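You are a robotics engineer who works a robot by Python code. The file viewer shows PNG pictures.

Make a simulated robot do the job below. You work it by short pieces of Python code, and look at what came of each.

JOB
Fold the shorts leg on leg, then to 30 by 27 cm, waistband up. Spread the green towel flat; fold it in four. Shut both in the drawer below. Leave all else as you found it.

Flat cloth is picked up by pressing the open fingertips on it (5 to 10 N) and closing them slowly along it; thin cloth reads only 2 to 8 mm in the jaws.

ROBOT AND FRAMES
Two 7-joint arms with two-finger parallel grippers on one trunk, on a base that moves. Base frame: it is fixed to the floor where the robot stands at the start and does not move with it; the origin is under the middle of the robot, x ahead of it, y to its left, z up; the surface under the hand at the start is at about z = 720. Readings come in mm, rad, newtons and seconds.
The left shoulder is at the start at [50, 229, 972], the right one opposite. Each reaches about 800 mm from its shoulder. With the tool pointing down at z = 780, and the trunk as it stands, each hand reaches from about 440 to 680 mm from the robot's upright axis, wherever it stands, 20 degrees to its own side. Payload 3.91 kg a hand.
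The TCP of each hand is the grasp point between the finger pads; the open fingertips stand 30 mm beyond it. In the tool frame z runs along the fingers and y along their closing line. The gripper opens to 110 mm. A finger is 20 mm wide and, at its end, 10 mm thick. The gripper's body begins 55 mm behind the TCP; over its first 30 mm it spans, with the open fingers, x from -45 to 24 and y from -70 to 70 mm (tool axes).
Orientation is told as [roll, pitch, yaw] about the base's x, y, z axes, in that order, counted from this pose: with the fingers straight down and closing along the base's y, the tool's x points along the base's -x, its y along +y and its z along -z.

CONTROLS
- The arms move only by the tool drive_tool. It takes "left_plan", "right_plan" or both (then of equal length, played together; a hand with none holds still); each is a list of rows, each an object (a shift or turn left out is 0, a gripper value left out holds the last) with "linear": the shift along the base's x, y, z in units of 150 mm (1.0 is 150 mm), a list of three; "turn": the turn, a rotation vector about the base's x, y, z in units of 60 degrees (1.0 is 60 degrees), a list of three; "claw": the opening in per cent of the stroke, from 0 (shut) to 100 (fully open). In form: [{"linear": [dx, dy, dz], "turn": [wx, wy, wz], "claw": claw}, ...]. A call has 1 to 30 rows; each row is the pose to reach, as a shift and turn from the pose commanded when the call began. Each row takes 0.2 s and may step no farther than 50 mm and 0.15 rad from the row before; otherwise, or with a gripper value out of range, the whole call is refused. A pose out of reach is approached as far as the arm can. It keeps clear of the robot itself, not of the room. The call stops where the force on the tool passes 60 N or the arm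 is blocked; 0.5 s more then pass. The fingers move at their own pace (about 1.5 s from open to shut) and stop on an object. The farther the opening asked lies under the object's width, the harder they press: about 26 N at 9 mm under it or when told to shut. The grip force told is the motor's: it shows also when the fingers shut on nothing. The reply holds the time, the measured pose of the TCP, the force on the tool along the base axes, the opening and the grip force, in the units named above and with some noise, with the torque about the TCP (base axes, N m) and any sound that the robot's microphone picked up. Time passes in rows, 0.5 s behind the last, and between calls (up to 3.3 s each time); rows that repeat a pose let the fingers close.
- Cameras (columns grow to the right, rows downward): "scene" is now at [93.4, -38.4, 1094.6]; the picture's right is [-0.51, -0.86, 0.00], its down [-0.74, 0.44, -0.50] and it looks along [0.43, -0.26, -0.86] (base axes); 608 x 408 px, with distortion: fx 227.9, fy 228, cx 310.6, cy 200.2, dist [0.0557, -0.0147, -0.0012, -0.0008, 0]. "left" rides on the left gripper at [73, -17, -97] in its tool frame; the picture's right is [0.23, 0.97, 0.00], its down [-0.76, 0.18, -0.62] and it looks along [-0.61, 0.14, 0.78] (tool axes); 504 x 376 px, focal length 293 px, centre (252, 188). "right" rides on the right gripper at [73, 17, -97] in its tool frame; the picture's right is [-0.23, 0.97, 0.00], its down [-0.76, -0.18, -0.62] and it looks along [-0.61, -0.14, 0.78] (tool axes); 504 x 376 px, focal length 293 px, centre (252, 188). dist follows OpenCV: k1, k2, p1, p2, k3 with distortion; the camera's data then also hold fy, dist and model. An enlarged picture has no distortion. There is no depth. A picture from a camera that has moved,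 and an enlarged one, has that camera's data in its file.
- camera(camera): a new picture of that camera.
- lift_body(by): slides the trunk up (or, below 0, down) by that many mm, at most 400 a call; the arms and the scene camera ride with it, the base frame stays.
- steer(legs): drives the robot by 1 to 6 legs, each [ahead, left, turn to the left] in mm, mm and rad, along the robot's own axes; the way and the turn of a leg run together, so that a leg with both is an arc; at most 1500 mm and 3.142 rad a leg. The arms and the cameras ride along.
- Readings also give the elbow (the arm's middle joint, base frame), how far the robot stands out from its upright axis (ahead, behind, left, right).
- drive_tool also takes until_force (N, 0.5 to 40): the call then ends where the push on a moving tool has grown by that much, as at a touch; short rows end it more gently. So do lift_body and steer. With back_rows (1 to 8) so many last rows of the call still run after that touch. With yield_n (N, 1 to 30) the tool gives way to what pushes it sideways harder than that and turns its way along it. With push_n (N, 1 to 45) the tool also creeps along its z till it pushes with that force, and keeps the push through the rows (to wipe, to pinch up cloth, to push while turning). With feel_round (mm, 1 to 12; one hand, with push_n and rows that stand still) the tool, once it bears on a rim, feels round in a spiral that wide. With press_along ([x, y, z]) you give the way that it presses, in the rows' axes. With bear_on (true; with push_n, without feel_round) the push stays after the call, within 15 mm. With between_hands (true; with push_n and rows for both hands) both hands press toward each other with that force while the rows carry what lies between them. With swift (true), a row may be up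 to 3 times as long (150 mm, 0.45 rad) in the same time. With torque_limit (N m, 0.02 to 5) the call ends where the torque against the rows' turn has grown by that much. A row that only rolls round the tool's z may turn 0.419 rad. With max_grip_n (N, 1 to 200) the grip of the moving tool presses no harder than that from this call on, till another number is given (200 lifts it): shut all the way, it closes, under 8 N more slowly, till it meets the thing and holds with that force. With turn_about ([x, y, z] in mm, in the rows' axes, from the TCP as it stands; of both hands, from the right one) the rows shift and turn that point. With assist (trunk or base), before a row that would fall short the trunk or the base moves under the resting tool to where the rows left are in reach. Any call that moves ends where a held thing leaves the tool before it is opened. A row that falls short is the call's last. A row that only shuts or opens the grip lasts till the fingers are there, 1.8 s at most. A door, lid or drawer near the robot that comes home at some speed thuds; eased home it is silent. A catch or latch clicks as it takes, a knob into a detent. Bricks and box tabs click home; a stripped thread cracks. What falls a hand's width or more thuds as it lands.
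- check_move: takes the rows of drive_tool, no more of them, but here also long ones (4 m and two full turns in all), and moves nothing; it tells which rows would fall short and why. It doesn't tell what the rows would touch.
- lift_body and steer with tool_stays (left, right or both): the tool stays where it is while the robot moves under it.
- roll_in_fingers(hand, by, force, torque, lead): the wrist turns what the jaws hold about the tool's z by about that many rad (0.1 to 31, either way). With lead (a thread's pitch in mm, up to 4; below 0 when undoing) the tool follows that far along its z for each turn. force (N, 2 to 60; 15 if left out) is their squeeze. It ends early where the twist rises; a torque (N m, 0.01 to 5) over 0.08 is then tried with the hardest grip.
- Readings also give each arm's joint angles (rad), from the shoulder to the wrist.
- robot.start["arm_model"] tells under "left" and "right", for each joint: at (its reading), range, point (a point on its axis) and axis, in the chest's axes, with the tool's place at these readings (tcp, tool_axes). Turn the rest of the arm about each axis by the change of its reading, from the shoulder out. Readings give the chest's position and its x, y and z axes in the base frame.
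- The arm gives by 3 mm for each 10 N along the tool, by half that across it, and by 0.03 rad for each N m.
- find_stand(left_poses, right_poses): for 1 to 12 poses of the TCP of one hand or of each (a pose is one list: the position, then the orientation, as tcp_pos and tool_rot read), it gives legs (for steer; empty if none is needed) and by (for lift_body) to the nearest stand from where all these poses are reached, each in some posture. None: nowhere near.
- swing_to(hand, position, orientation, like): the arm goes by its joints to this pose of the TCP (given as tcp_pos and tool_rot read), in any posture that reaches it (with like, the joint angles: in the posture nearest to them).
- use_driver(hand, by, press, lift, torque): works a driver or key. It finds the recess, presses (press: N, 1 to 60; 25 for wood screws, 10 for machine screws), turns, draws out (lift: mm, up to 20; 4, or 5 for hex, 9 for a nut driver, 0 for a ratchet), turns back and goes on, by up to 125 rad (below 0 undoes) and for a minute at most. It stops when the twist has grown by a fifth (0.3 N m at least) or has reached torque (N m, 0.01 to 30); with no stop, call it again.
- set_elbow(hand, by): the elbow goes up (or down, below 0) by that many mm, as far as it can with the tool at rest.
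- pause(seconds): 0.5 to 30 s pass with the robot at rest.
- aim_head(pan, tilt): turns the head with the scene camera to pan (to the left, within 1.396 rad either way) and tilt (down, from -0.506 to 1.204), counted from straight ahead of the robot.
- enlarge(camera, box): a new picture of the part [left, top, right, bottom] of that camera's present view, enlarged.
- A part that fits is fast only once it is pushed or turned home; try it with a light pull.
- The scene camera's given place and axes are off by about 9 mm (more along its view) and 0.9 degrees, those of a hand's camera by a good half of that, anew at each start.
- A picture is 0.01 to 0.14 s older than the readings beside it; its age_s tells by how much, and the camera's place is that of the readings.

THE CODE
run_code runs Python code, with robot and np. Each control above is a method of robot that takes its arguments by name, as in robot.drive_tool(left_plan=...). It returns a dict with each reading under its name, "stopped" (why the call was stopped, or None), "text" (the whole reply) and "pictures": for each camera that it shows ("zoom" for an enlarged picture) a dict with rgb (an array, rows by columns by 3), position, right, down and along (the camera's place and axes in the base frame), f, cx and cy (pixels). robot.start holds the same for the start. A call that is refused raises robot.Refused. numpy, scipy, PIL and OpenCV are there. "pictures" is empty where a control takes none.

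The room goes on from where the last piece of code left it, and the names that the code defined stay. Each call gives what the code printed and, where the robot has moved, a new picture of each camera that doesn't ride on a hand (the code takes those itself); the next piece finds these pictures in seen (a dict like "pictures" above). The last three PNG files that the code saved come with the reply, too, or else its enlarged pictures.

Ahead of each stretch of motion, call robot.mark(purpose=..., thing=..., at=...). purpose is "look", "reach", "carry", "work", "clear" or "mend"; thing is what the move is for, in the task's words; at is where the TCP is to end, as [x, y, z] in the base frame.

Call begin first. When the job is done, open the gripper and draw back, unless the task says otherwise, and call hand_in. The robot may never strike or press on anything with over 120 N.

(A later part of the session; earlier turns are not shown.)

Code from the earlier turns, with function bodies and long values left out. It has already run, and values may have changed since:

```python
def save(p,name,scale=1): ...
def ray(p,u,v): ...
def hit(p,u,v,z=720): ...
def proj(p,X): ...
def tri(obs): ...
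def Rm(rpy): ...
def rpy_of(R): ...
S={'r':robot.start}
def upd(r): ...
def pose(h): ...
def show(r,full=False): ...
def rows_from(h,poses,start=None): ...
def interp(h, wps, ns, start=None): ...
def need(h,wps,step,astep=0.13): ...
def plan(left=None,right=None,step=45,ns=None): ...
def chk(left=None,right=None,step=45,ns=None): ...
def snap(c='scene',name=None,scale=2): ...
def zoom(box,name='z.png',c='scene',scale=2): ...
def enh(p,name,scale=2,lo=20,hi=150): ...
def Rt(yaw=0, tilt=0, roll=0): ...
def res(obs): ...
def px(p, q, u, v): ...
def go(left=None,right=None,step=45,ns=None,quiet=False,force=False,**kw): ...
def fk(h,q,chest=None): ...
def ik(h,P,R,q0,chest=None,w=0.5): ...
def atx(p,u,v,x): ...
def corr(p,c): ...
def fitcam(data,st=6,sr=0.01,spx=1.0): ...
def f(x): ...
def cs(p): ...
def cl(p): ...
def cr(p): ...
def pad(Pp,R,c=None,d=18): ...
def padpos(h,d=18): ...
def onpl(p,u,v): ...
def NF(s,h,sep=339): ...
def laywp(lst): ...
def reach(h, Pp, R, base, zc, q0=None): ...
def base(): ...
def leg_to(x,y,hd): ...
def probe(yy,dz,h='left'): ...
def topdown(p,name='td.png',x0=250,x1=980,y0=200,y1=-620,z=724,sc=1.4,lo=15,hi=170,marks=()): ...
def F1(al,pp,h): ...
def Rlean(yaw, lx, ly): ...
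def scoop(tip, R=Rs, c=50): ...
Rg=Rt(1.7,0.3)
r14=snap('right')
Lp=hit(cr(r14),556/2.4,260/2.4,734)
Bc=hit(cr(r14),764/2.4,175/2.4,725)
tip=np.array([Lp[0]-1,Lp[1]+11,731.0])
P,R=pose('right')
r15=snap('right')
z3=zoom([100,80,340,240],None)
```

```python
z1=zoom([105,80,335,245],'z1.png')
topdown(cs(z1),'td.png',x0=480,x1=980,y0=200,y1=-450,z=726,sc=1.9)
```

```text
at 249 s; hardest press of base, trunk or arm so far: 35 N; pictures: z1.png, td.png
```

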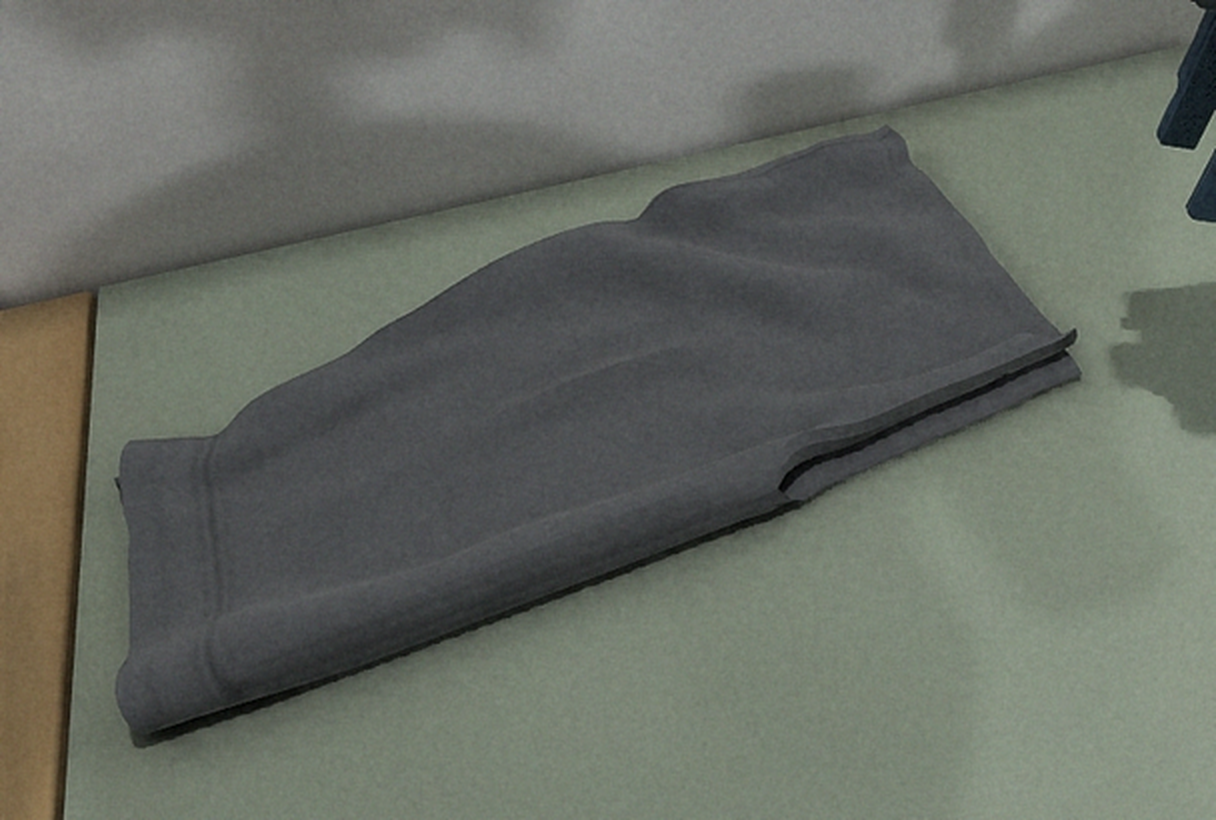

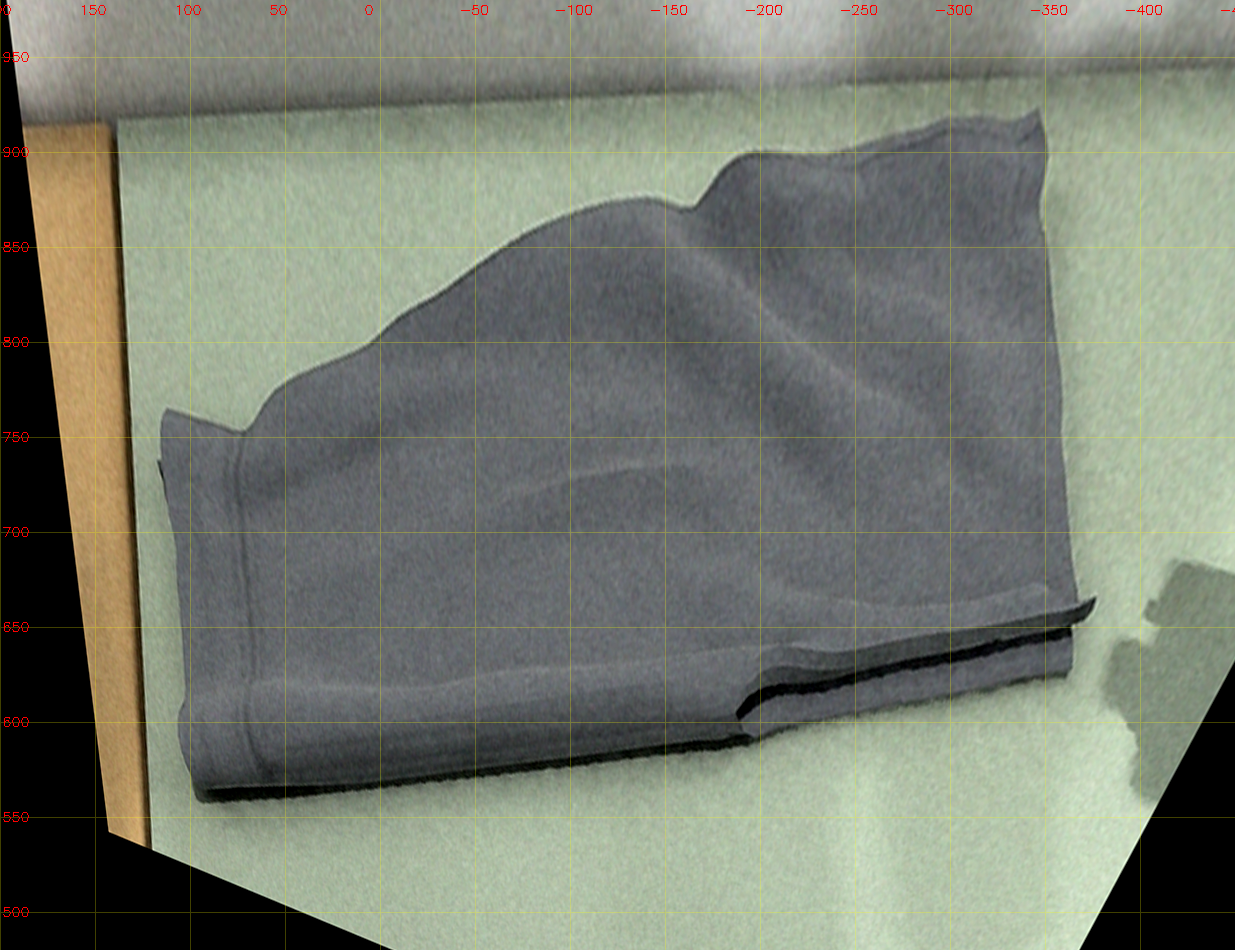

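```python
pl=snap('left'); enh(pl,'l.png',2.4,10,170)
z2=zoom([105,150,185,240],'z2.png')
b=base()
for hd in (0,0.15,0.3):
  for yaw,tilt in ((0.5,0.3),(0.8,0.3),(0.8,0.5),(0.8,0.7),(1.0,0.6)):
    print(hd,yaw,tilt,reach('right',[575,80,730],Rt(yaw,tilt),(b[0],b[1],hd),986,q0=S['r']['right_joints'] if 'right_joints' in S['r'] else None))
print([k for k in S['r'].keys()])
```

```text
0 0.5 0.3 (np.float64(0.0), array([ 1.45, -0.34, -1.61,  0.95,  1.25, -1.3 ,  0.84]))
0 0.8 0.3 (np.float64(0.0), array([ 1.44, -0.3 , -1.59,  0.97,  1.31, -1.25,  0.5 ]))
0 0.8 0.5 (np.float64(0.0), array([ 1.42, -0.17, -1.64,  1.23,  1.13, -1.08,  0.7 ]))
0 0.8 0.7 (np.float64(0.0), array([ 1.37, -0.08, -1.66,  1.4 ,  0.86, -0.97,  0.89]))
0 1.0 0.6 (np.float64(0.0), array([ 1.39, -0.08, -1.62,  1.3 ,  1.13, -0.94,  0.5 ]))
0.15 0.5 0.3 (np.float64(0.0), array([ 1.46, -0.12, -1.61,  1.17,  1.23, -1.33,  0.98]))
0.15 0.8 0.3 (np.float64(0.0), array([ 1.45, -0.07, -1.59,  1.19,  1.28, -1.27,  0.65]))
0.15 0.8 0.5 (np.float64(0.0), array([ 1.43,  0.03, -1.63,  1.41,  1.08, -1.13,  0.83]))
0.15 0.8 0.7 (np.float64(0.0), array([ 1.36,  0.11, -1.63,  1.56,  0.79, -1.04,  0.99]))
0.15 1.0 0.6 (np.float64(0.0), array([ 1.39,  0.12, -1.62,  1.48,  1.06, -0.98,  0.64]))
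0.3 0.5 0.3 (np.float64(0.0), array([ 1.46,  0.1 , -1.6 ,  1.36,  1.2 , -1.37,  1.11]))
0.3 0.8 0.3 (np.float64(0.0), array([ 1.45,  0.14, -1.59,  1.39,  1.25, -1.29,  0.78]))
0.3 0.8 0.5 (np.float64(0.0), array([ 1.42,  0.23, -1.62,  1.57,  1.02, -1.17,  0.94]))
0.3 0.8 0.7 (np.float64(0.0), array([ 1.34,  0.31, -1.61,  1.71,  0.73, -1.11,  1.09]))
0.3 1.0 0.6 (np.float64(0.0), array([ 1.38,  0.32, -1.6 ,  1.64,  0.99, -1.02,  0.76]))
['stopped', 'text', 't', 'left_tcp_pos', 'left_tool_rot', 'left_contact_force', 'left_wrist_torque', 'left_opening', 'left_grasp_force', 'left_joint angles', 'left_elbow', 'right_tcp_pos', 'right_tool_rot', 'right_contact_force', 'right_wrist_torque', 'right_opening', 'right_grasp_force', 'right_joint angles', 'right_elbow', "right joints allow a turn about the tool's z of", 'trunk travel left (down, up)', 'robot x, y, heading', 'stands out', 'chest position', 'chest axes', 'head pan, tilt', 'hardest press of base, trunk or arm so far', 'stops so far', 'pictures']
at 249 s; hardest press of base, trunk or arm so far: 35 N; pictures: l.png, z2.png
```

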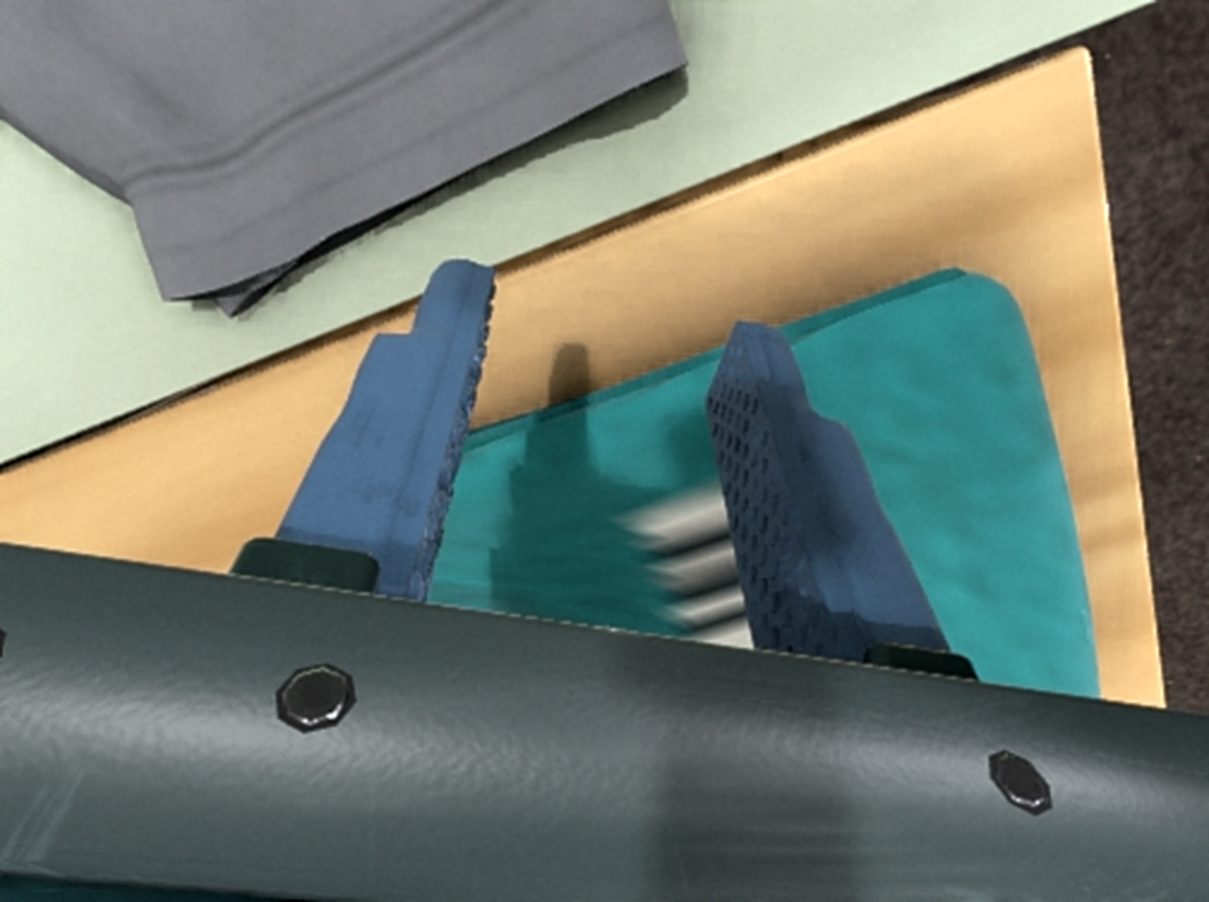

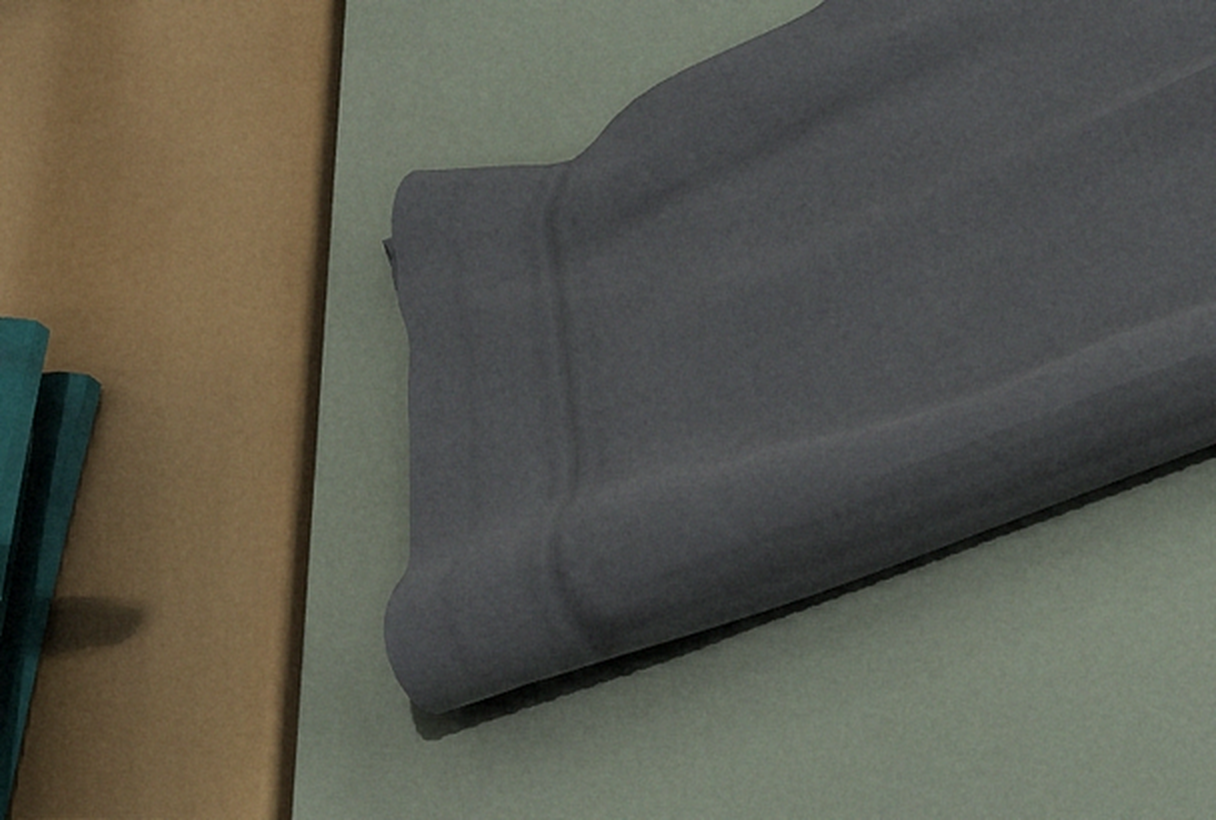

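```python
A=cl(pl);B=cs(z2)
print(z2['rgb'].shape)
print('top corner',res([(A,165/2.4,301/2.4),(B,412/2,171/2)]))
print('bottom corner',res([(A,233/2.4,317/2.4),(B,383/2,240/2)]))
print('fold corner',res([(A,688/2.4,64/2.4),(B,420/2,708/2)]))
print('band outer',res([(A,128/2.4,200/2.4),(B,575/2,160/2)]))
for u,v in ((0,468),(400,302),(900,105)): print('edge',hit(A,u/2.4,v/2.4,719.3).round(1))
for u,v in ((450,180),(600,100),(330,238)): print('waist',hit(A,u/2.4,v/2.4,730).round(1))
for u,v in ((470,427),(780,328),(955,268)): print('tshirt',hit(A,u/2.4,v/2.4,735).round(1))
RL=Rt(-0.3,0.35); RR=Rt(0.8,0.5)
chk(left=[pad([730,97,790],RL,48,30),pad([730,97,724],RL,48,30)],right=[pad([560,-60,800],RR,55,30),pad([572,78,780],RR,55,30),pad([572,78,724],RR,55,30)][1:],ns=[14,3]);
```

```text
(410, 608, 3)
top corner (array([755.8, 105.5, 735.7]), [array([3.8, 0.9]), array([ 1.7, -4.5])])
bottom corner (array([743.7, 117.6, 724.4]), [array([3. , 0.9]), array([ 2.1, -3.9])])
fold corner (array([569. ,  94.2, 727.4]), [array([3.5, 3. ]), array([ 6.2, -5.1])])
band outer (array([758.7,  71. , 724.5]), [array([3.1, 0.8]), array([ 1. , -3.5])])
edge [881.8 142.3 719.3]
edge [686.6 129.8 719.3]
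edge [513.6 121.6 719.3]
waist [650.   98.8 730. ]
waist [597.9  92.6 730. ]
waist [695.7 102.8 730. ]
tshirt [674.  176.6 735. ]
tshirt [563.3 173.2 735. ]
tshirt [509.7 170.4 735. ]
every row is in reach
at 249 s; hardest press of base, trunk or arm so far: 35 N; pictures: scene
```

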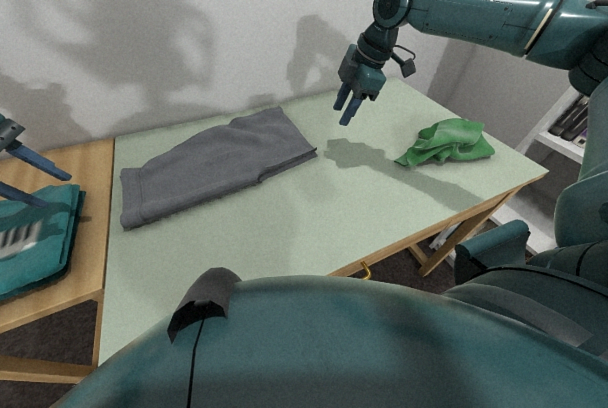

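```python
av=np.array([0.101,-0.995,0]); bv=np.array([0.995,0.101,0]); up=np.array([0,0,1.])
GL=np.array([731,98,724.]); GR=np.array([575,79,724.])
RL=Rt(-0.1,0.2,-0.06); RR=Rt(0.55,0.45,-0.06)
Lw=[pad(GL+up*60,RL,48,30),pad(GL,RL,48,30)]
Rw=[pad(GR+up*60,RR,52,30),pad(GR,RR,52,30)]
chk(left=Lw,right=Rw,ns=[14,3])
for tl,yl in ((0.6,-0.3),(0.75,-0.4),(0.8,-0.5)):
    L2=Lw+[pad(GL+av*160+up*140,Rt(-0.2,0.4),0,30),pad(GL+av*356+up*10,Rt(yl,tl),0,30)]
    R2=Rw+[pad(GR+av*160+up*140,Rt(0.3,0.35),0,30),pad(GR+av*356+up*10,Rt(0.0,0.25),0,30)]
    chk(left=L2,right=R2,ns=[12,2,7,8])
```

```text
every row is in reach
every row is in reach
every row is in reach
every row is in reach
at 249 s; hardest press of base, trunk or arm so far: 35 N; pictures: scene
```

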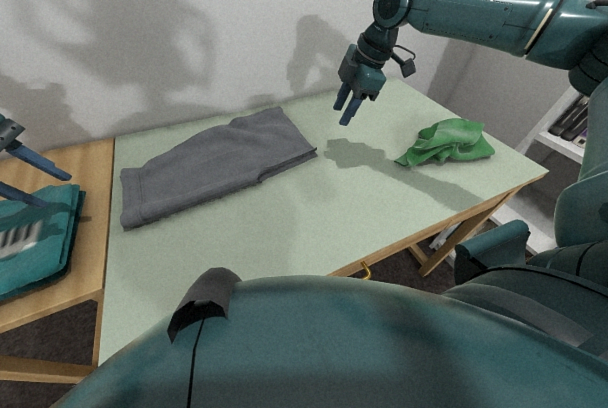

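```python
robot.mark(purpose='reach',thing='shorts (waistband corners)',at=pad(GL,RL,48,30)[0].round().tolist())
r=go(left=[pad(GL+up*70,RL,48,30),pad(GL+up*32,RL,48,30)],right=[pad(GR+up*70,RR,52,30),pad(GR+up*32,RR,52,30)],ns=[13,2])
pl=snap('left'); enh(pl,'l.png',2.4,10,170)
pr=snap('right'); enh(pr,'r.png',2.4,10,170)
z2=zoom([95,140,195,250],'z2.png')
```

```text
t 252.5 stopped: None
  left [725.2 100.4 784.6] [-0.059 -0.199 -0.102] F [-0.2, 0.2, 0.3] open 53.1 g 0.0 elb [ 417.  238. 1007.]
  right [562.5  73.6 782.4] [-0.059 -0.449  0.548] F [0.2, 1.0, -0.2] open 57.6 g 0.1 elb [ 422. -242. 1034.]
  base [88.7, -126.2, -0.005] chest [87.9, -126.8, 985.7]
  > left joints allow a turn about the tool's z of: [3.316, -2.618]
  > right joints allow a turn about the tool's z of: [1.92, -4.014]
  > hardest press of base, trunk or arm so far: 35 N
  > stops so far: 3
at 252 s; hardest press of base, trunk or arm so far: 35 N; pictures: scene, l.png, r.png, z2.png
```

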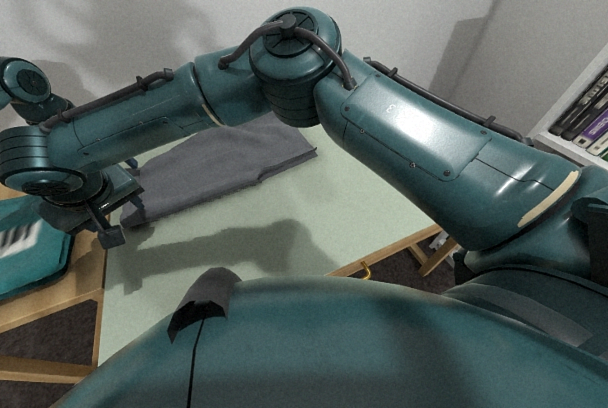

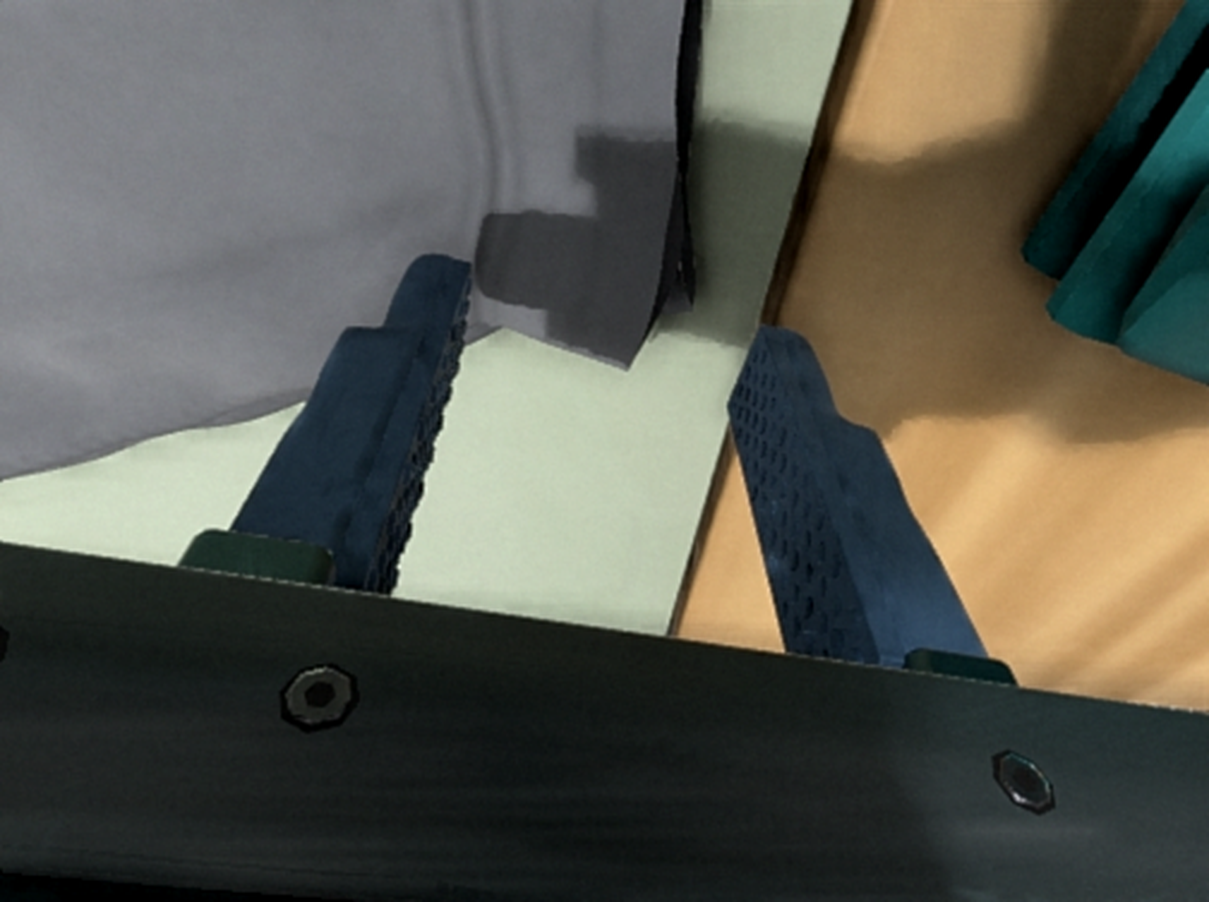

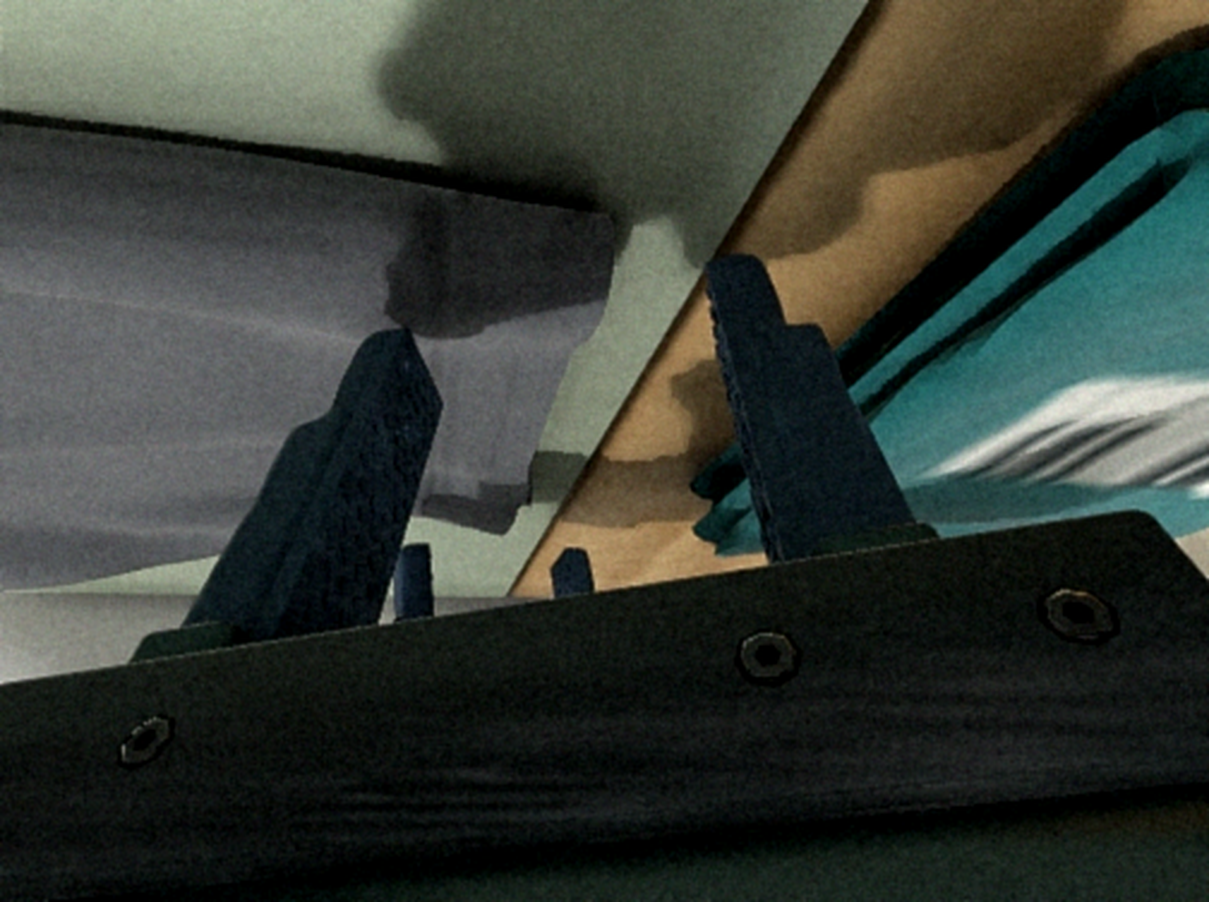

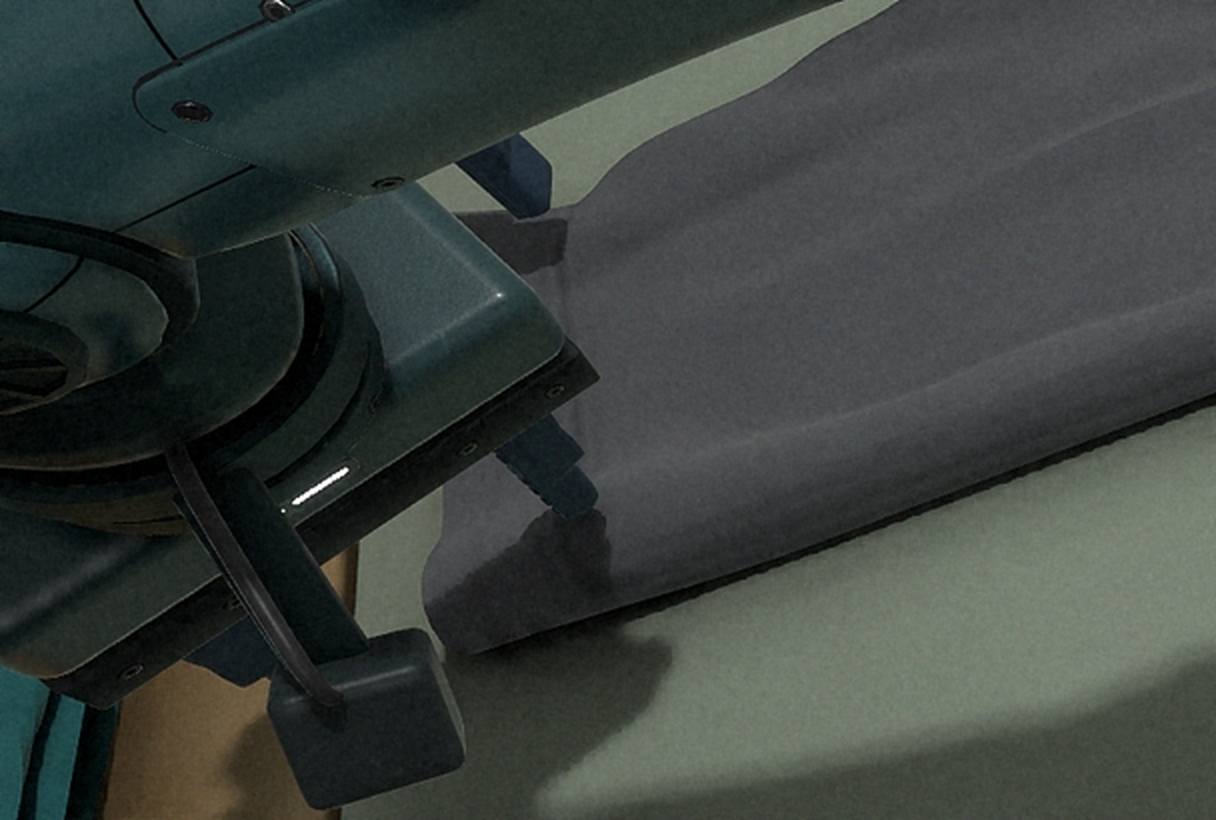

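```python
A2=cl(pl);C2=cr(pr)
print('top corner',res([(A,165/2.4,301/2.4),(A2,628/2.4,371/2.4)]),hit(A2,628/2.4,371/2.4,730).round(1))
print('bottom corner',res([(A,233/2.4,317/2.4),(A2,693/2.4,307/2.4)]),hit(A2,693/2.4,307/2.4,722).round(1))
print('band outer',hit(A2,503/2.4,327/2.4,725).round(1))
for u,v in ((690,200),(700,60)): print('L waist',hit(A2,u/2.4,v/2.4,724).round(1))
for u,v in ((850,0),(765,310),(668,632)): print('L edge',hit(A2,u/2.4,v/2.4,719.3).round(1))
print('R corner',hit(C2,611/2.4,213/2.4,730).round(1),hit(C2,606/2.4,305/2.4,743).round(1),hit(C2,575/2.4,350/2.4,730).round(1))
for u,v in ((865,0),(715,250),(510,595)): print('R edge',hit(C2,u/2.4,v/2.4,719.3).round(1))
for u,v in ((0,122),(400,176)): print('R fold',hit(C2,u/2.4,v/2.4,730).round(1))
```

```text
top corner (array([767.7, 103.8, 723.8]), [array([0.6, 0.3]), array([-0.6,  0.4])]) [761.5 103.8 730. ]
bottom corner (array([747.4, 116.4, 720.7]), [array([ 1.1, -0.1]), array([-0.7,  1.4])]) [745.4 116.5 722. ]
band outer [758.1  71.7 725. ]
L waist [717.6 110.  724. ]
L waist [691.2 106.3 724. ]
L edge [679.9 129.4 719.3]
L edge [745.1 133.8 719.3]
L edge [916.3 141.9 719.3]
R corner [564.7  86.6 730. ] [577.7  89.1 743. ] [614.8  93.3 730. ]
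R edge [518.1 116.  719.3]
R edge [580.1 119.  719.3]
R edge [924.6 137.3 719.3]
R fold [572.1 -18.9 730. ]
R fold [566.3  45.2 730. ]
at 252 s; hardest press of base, trunk or arm so far: 35 N; pictures: none, as the robot has not moved
```

```python
GL=np.array([732,94,724.]); GR=np.array([579,74,724.])
r=go(left=[pad(GL+up*3,RL,48,30)],right=[pad(GR+up*5,RR,52,30)],ns=[3])
if not r['stopped']:
    r=upd(robot.drive_tool(left_plan=[{}]*4,right_plan=[{}]*4,push_n=7)); show(r)
    print(padpos('left',30),padpos('right',30))
pl=snap('left'); enh(pl,'l.png',2.4,10,170)
pr=snap('right'); enh(pr,'r.png',2.4,10,170)
```

```text
t 253.4 stopped: None
  left [726.6  96.4 757.5] [-0.059 -0.201 -0.1  ] F [-0.1, 0.5, 0.8] open 53.1 g 0.0 elb [420. 234. 993.]
  right [567.   68.7 756.2] [-0.059 -0.449  0.548] F [-0.2, 1.2, 0.2] open 57.6 g 0.0 elb [ 425. -243. 1019.]
  base [88.7, -126.2, -0.005] chest [87.9, -126.7, 985.7]
  > left joints allow a turn about the tool's z of: [3.316, -2.618]
  > right joints allow a turn about the tool's z of: [1.92, -4.014]
  > hardest press of base, trunk or arm so far: 35 N
  > stops so far: 3
t 254.6 stopped: None
  left [727.1  95.7 755.1] [-0.063 -0.203 -0.1  ] F [-0.7, 1.8, 5.7] open 53.1 g 0.1 elb [421. 233. 991.]
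  right [569.4  69.7 753. ] [-0.065 -0.45   0.549] F [-1.1, 0.0, 5.6] open 57.6 g 0.2 elb [ 424. -240. 1015.]
  base [88.7, -126.2, -0.005] chest [87.1, -126.8, 985.7]
  > left joints allow a turn about the tool's z of: [3.316, -2.618]
  > right joints allow a turn about the tool's z of: [1.92, -4.014]
  > hardest press of base, trunk or arm so far: 35 N
  > stops so far: 3
[732.91754364  93.21806539 725.77430842] [581.5247325   74.83274999 726.04363268]
at 255 s; hardest press of base, trunk or arm so far: 35 N; pictures: scene, l.png, r.png
```

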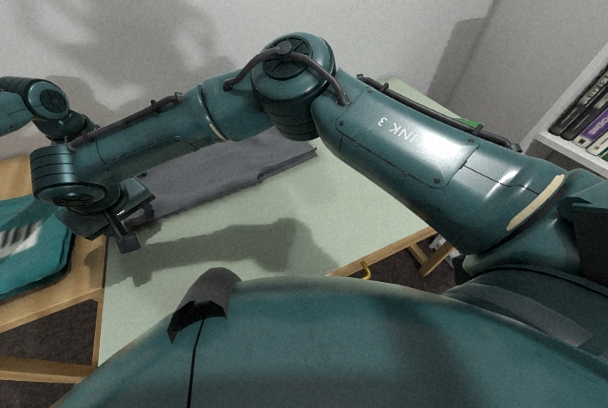

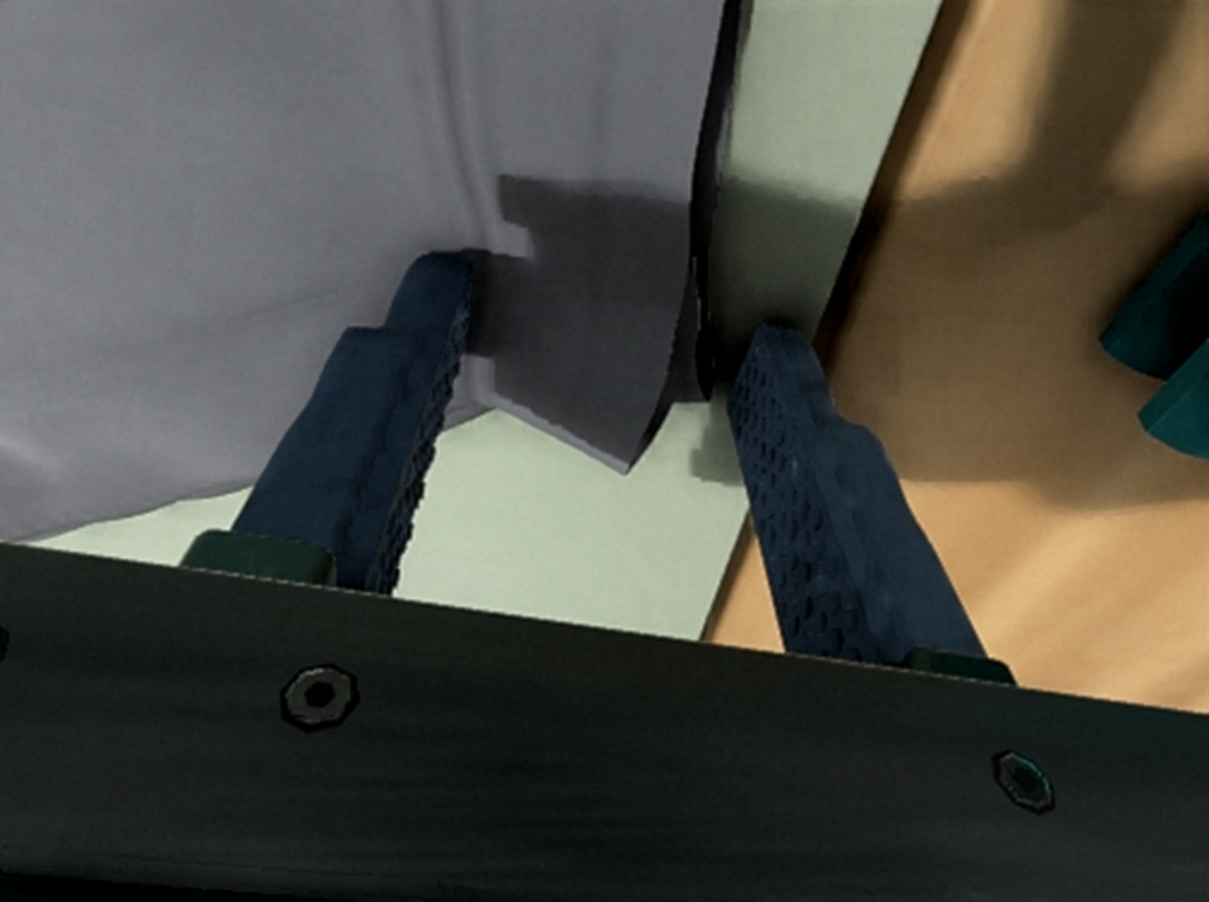

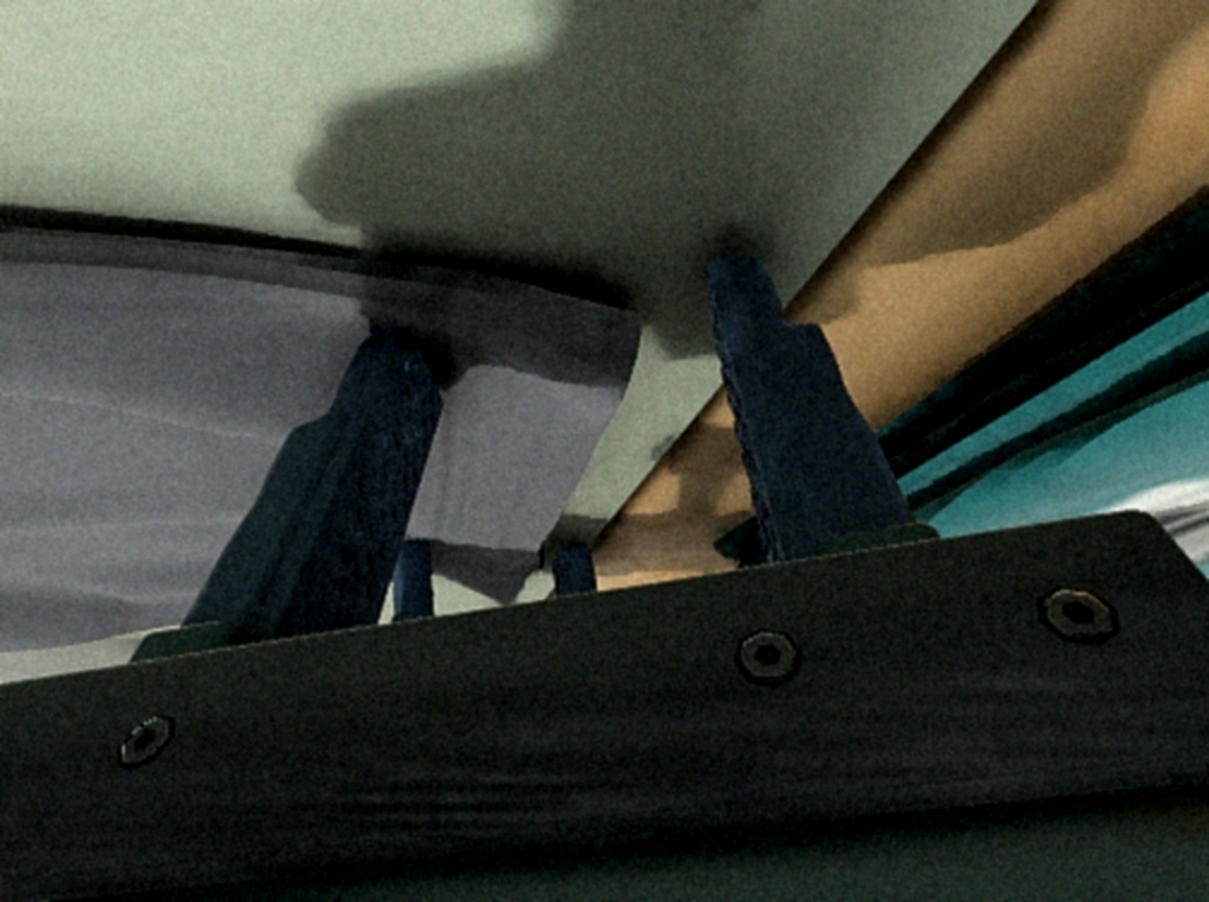

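```python
r=upd(robot.drive_tool(left_plan=[{'claw':0}],right_plan=[{'claw':0}],push_n=8)); show(r)
print(padpos('left',30),padpos('right',30))
pl=snap('left'); enh(pl,'l.png',2.4,10,170)
pr=snap('right'); enh(pr,'r.png',2.4,10,140)
z1=zoom([105,80,335,245],'z1.png')
```

```text
t 256.2 stopped: None
  left [726.4  93.2 756.9] [-0.077 -0.204 -0.098] F [-3.6, -2.7, 7.9] open 7.8 g 23.2 elb [420. 234. 990.]
  right [571.1  69.8 753.7] [-0.068 -0.454  0.552] F [1.4, 0.5, 11.0] open 5.1 g 16.9 elb [ 424. -240. 1014.]
  base [88.7, -126.2, -0.005] chest [86.6, -127.2, 985.6]
  > left joints allow a turn about the tool's z of: [3.316, -2.618]
  > right joints allow a turn about the tool's z of: [1.92, -4.014]
  > hardest press of base, trunk or arm so far: 35 N
  > stops so far: 3
[732.20476205  90.31046097 727.60912596] [583.34585929  74.94775002 726.80130858]
at 258 s; hardest press of base, trunk or arm so far: 35 N; pictures: scene, l.png, r.png, z1.png
```

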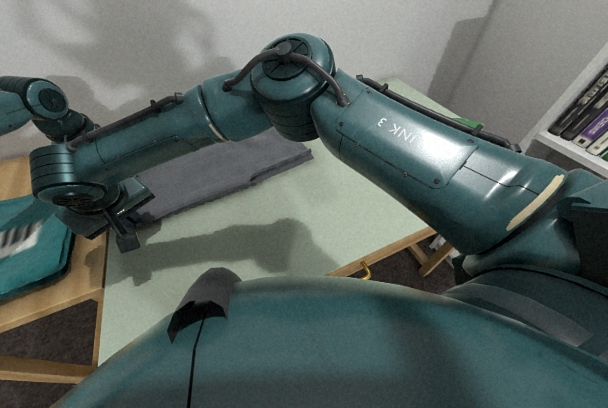

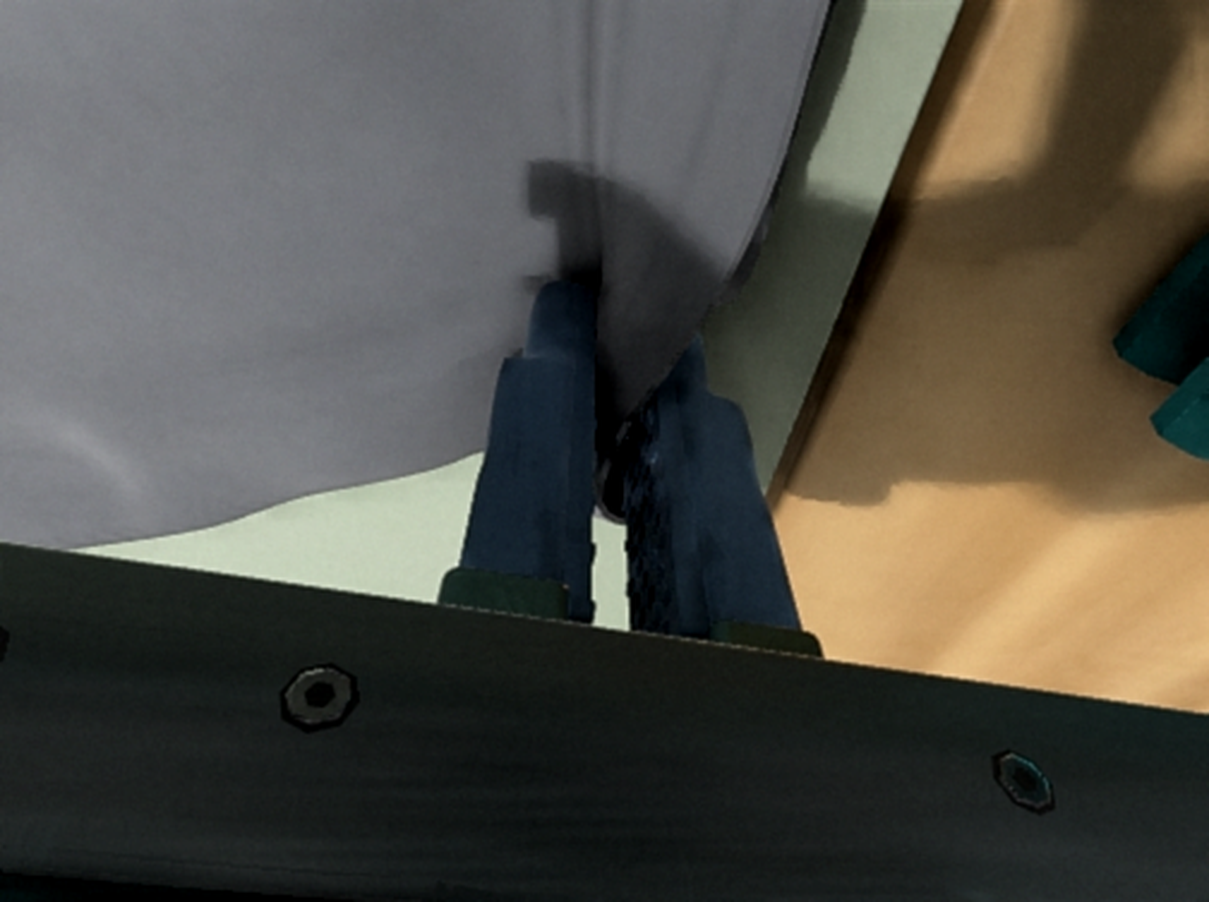

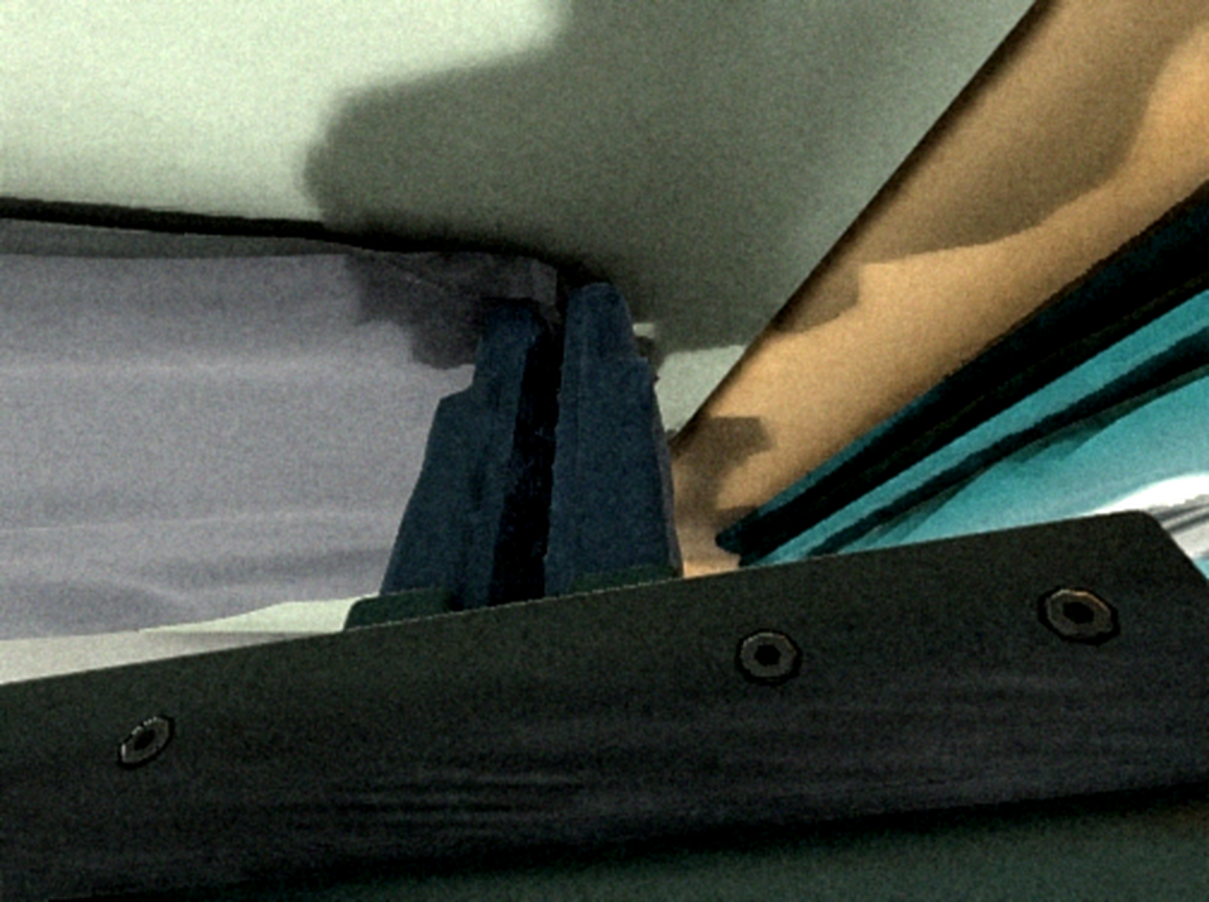

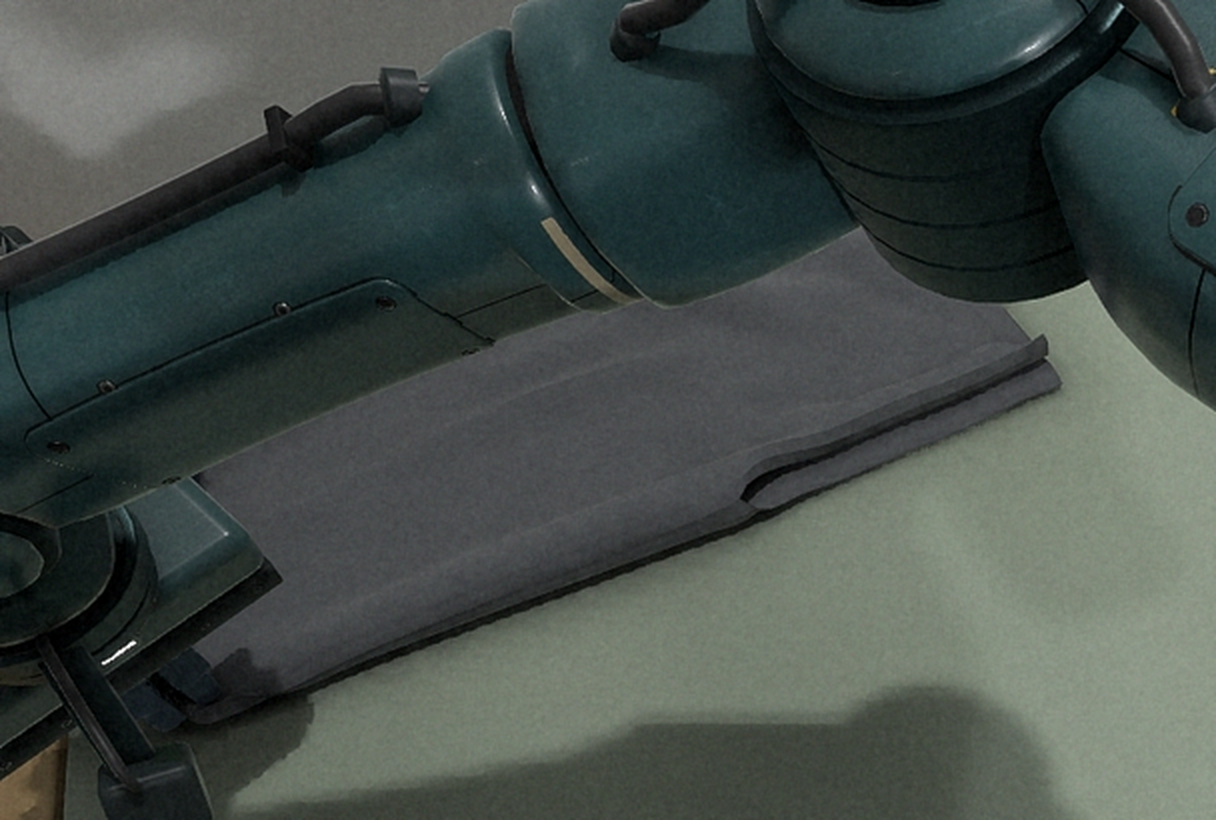

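```python
B=cs(z1)
for u,v,z in ((1061,385,722),(1046,352,732),(1010,310,726),(770,510,722)):
    X=hit(B,u/2,v/2,z); print(X.round(1),round(X@av,1),round(X@bv,1))
GL=padpos('left',30); GR=padpos('right',30); print(GL@av,GR@av)
robot.mark(purpose='work',thing='shorts (fold waistband over)',at=(GL+av*330+up*30).round().tolist())
r=go(left=[pad(GL+av*12+up*30,Rt(-0.1,0.22,-0.04),0,30),pad(GL+av*160+up*145,Rt(-0.15,0.4),0,30)],
     right=[pad(GR+av*12+up*30,Rt(0.5,0.44,-0.04),0,30),pad(GR+av*160+up*145,Rt(0.15,0.35),0,30)],ns=[2,8])
pl=snap('left'); enh(pl,'l.png',2.4,10,170)
pr=snap('right'); enh(pr,'r.png',2.4,10,140)
z1=zoom([105,60,345,245],'z1.png')
```

```text
[ 627.4 -351.8  722. ] 413.4 588.7
[ 645.3 -350.3  732. ] 413.8 606.7
[ 695.5 -348.8  726. ] 417.3 656.8
[ 595.5 -180.4  722. ] 239.6 574.3
-15.90622769999442 -15.655079484345782
t 260.5 stopped: None
  left [737.6 -63.7 896.2] [ 0.007 -0.365 -0.14 ] F [6.6, -0.7, 3.2] open 7.5 g 22.5 elb [ 439.  136. 1058.]
  right [586.2 -84.7 894.3] [-0.002 -0.358  0.164] F [-6.6, 2.2, -4.1] open 4.2 g 26.1 elb [ 423. -378. 1106.]
  base [88.7, -126.2, -0.005] chest [88.1, -126.7, 986.0]
  > left joints allow a turn about the tool's z of: [3.665, -2.269]
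  > right joints allow a turn about the tool's z of: [1.745, -3.142]
  > hardest press of base, trunk or arm so far: 35 N
  > stops so far: 3
at 261 s; hardest press of base, trunk or arm so far: 35 N; pictures: scene, l.png, r.png, z1.png
```

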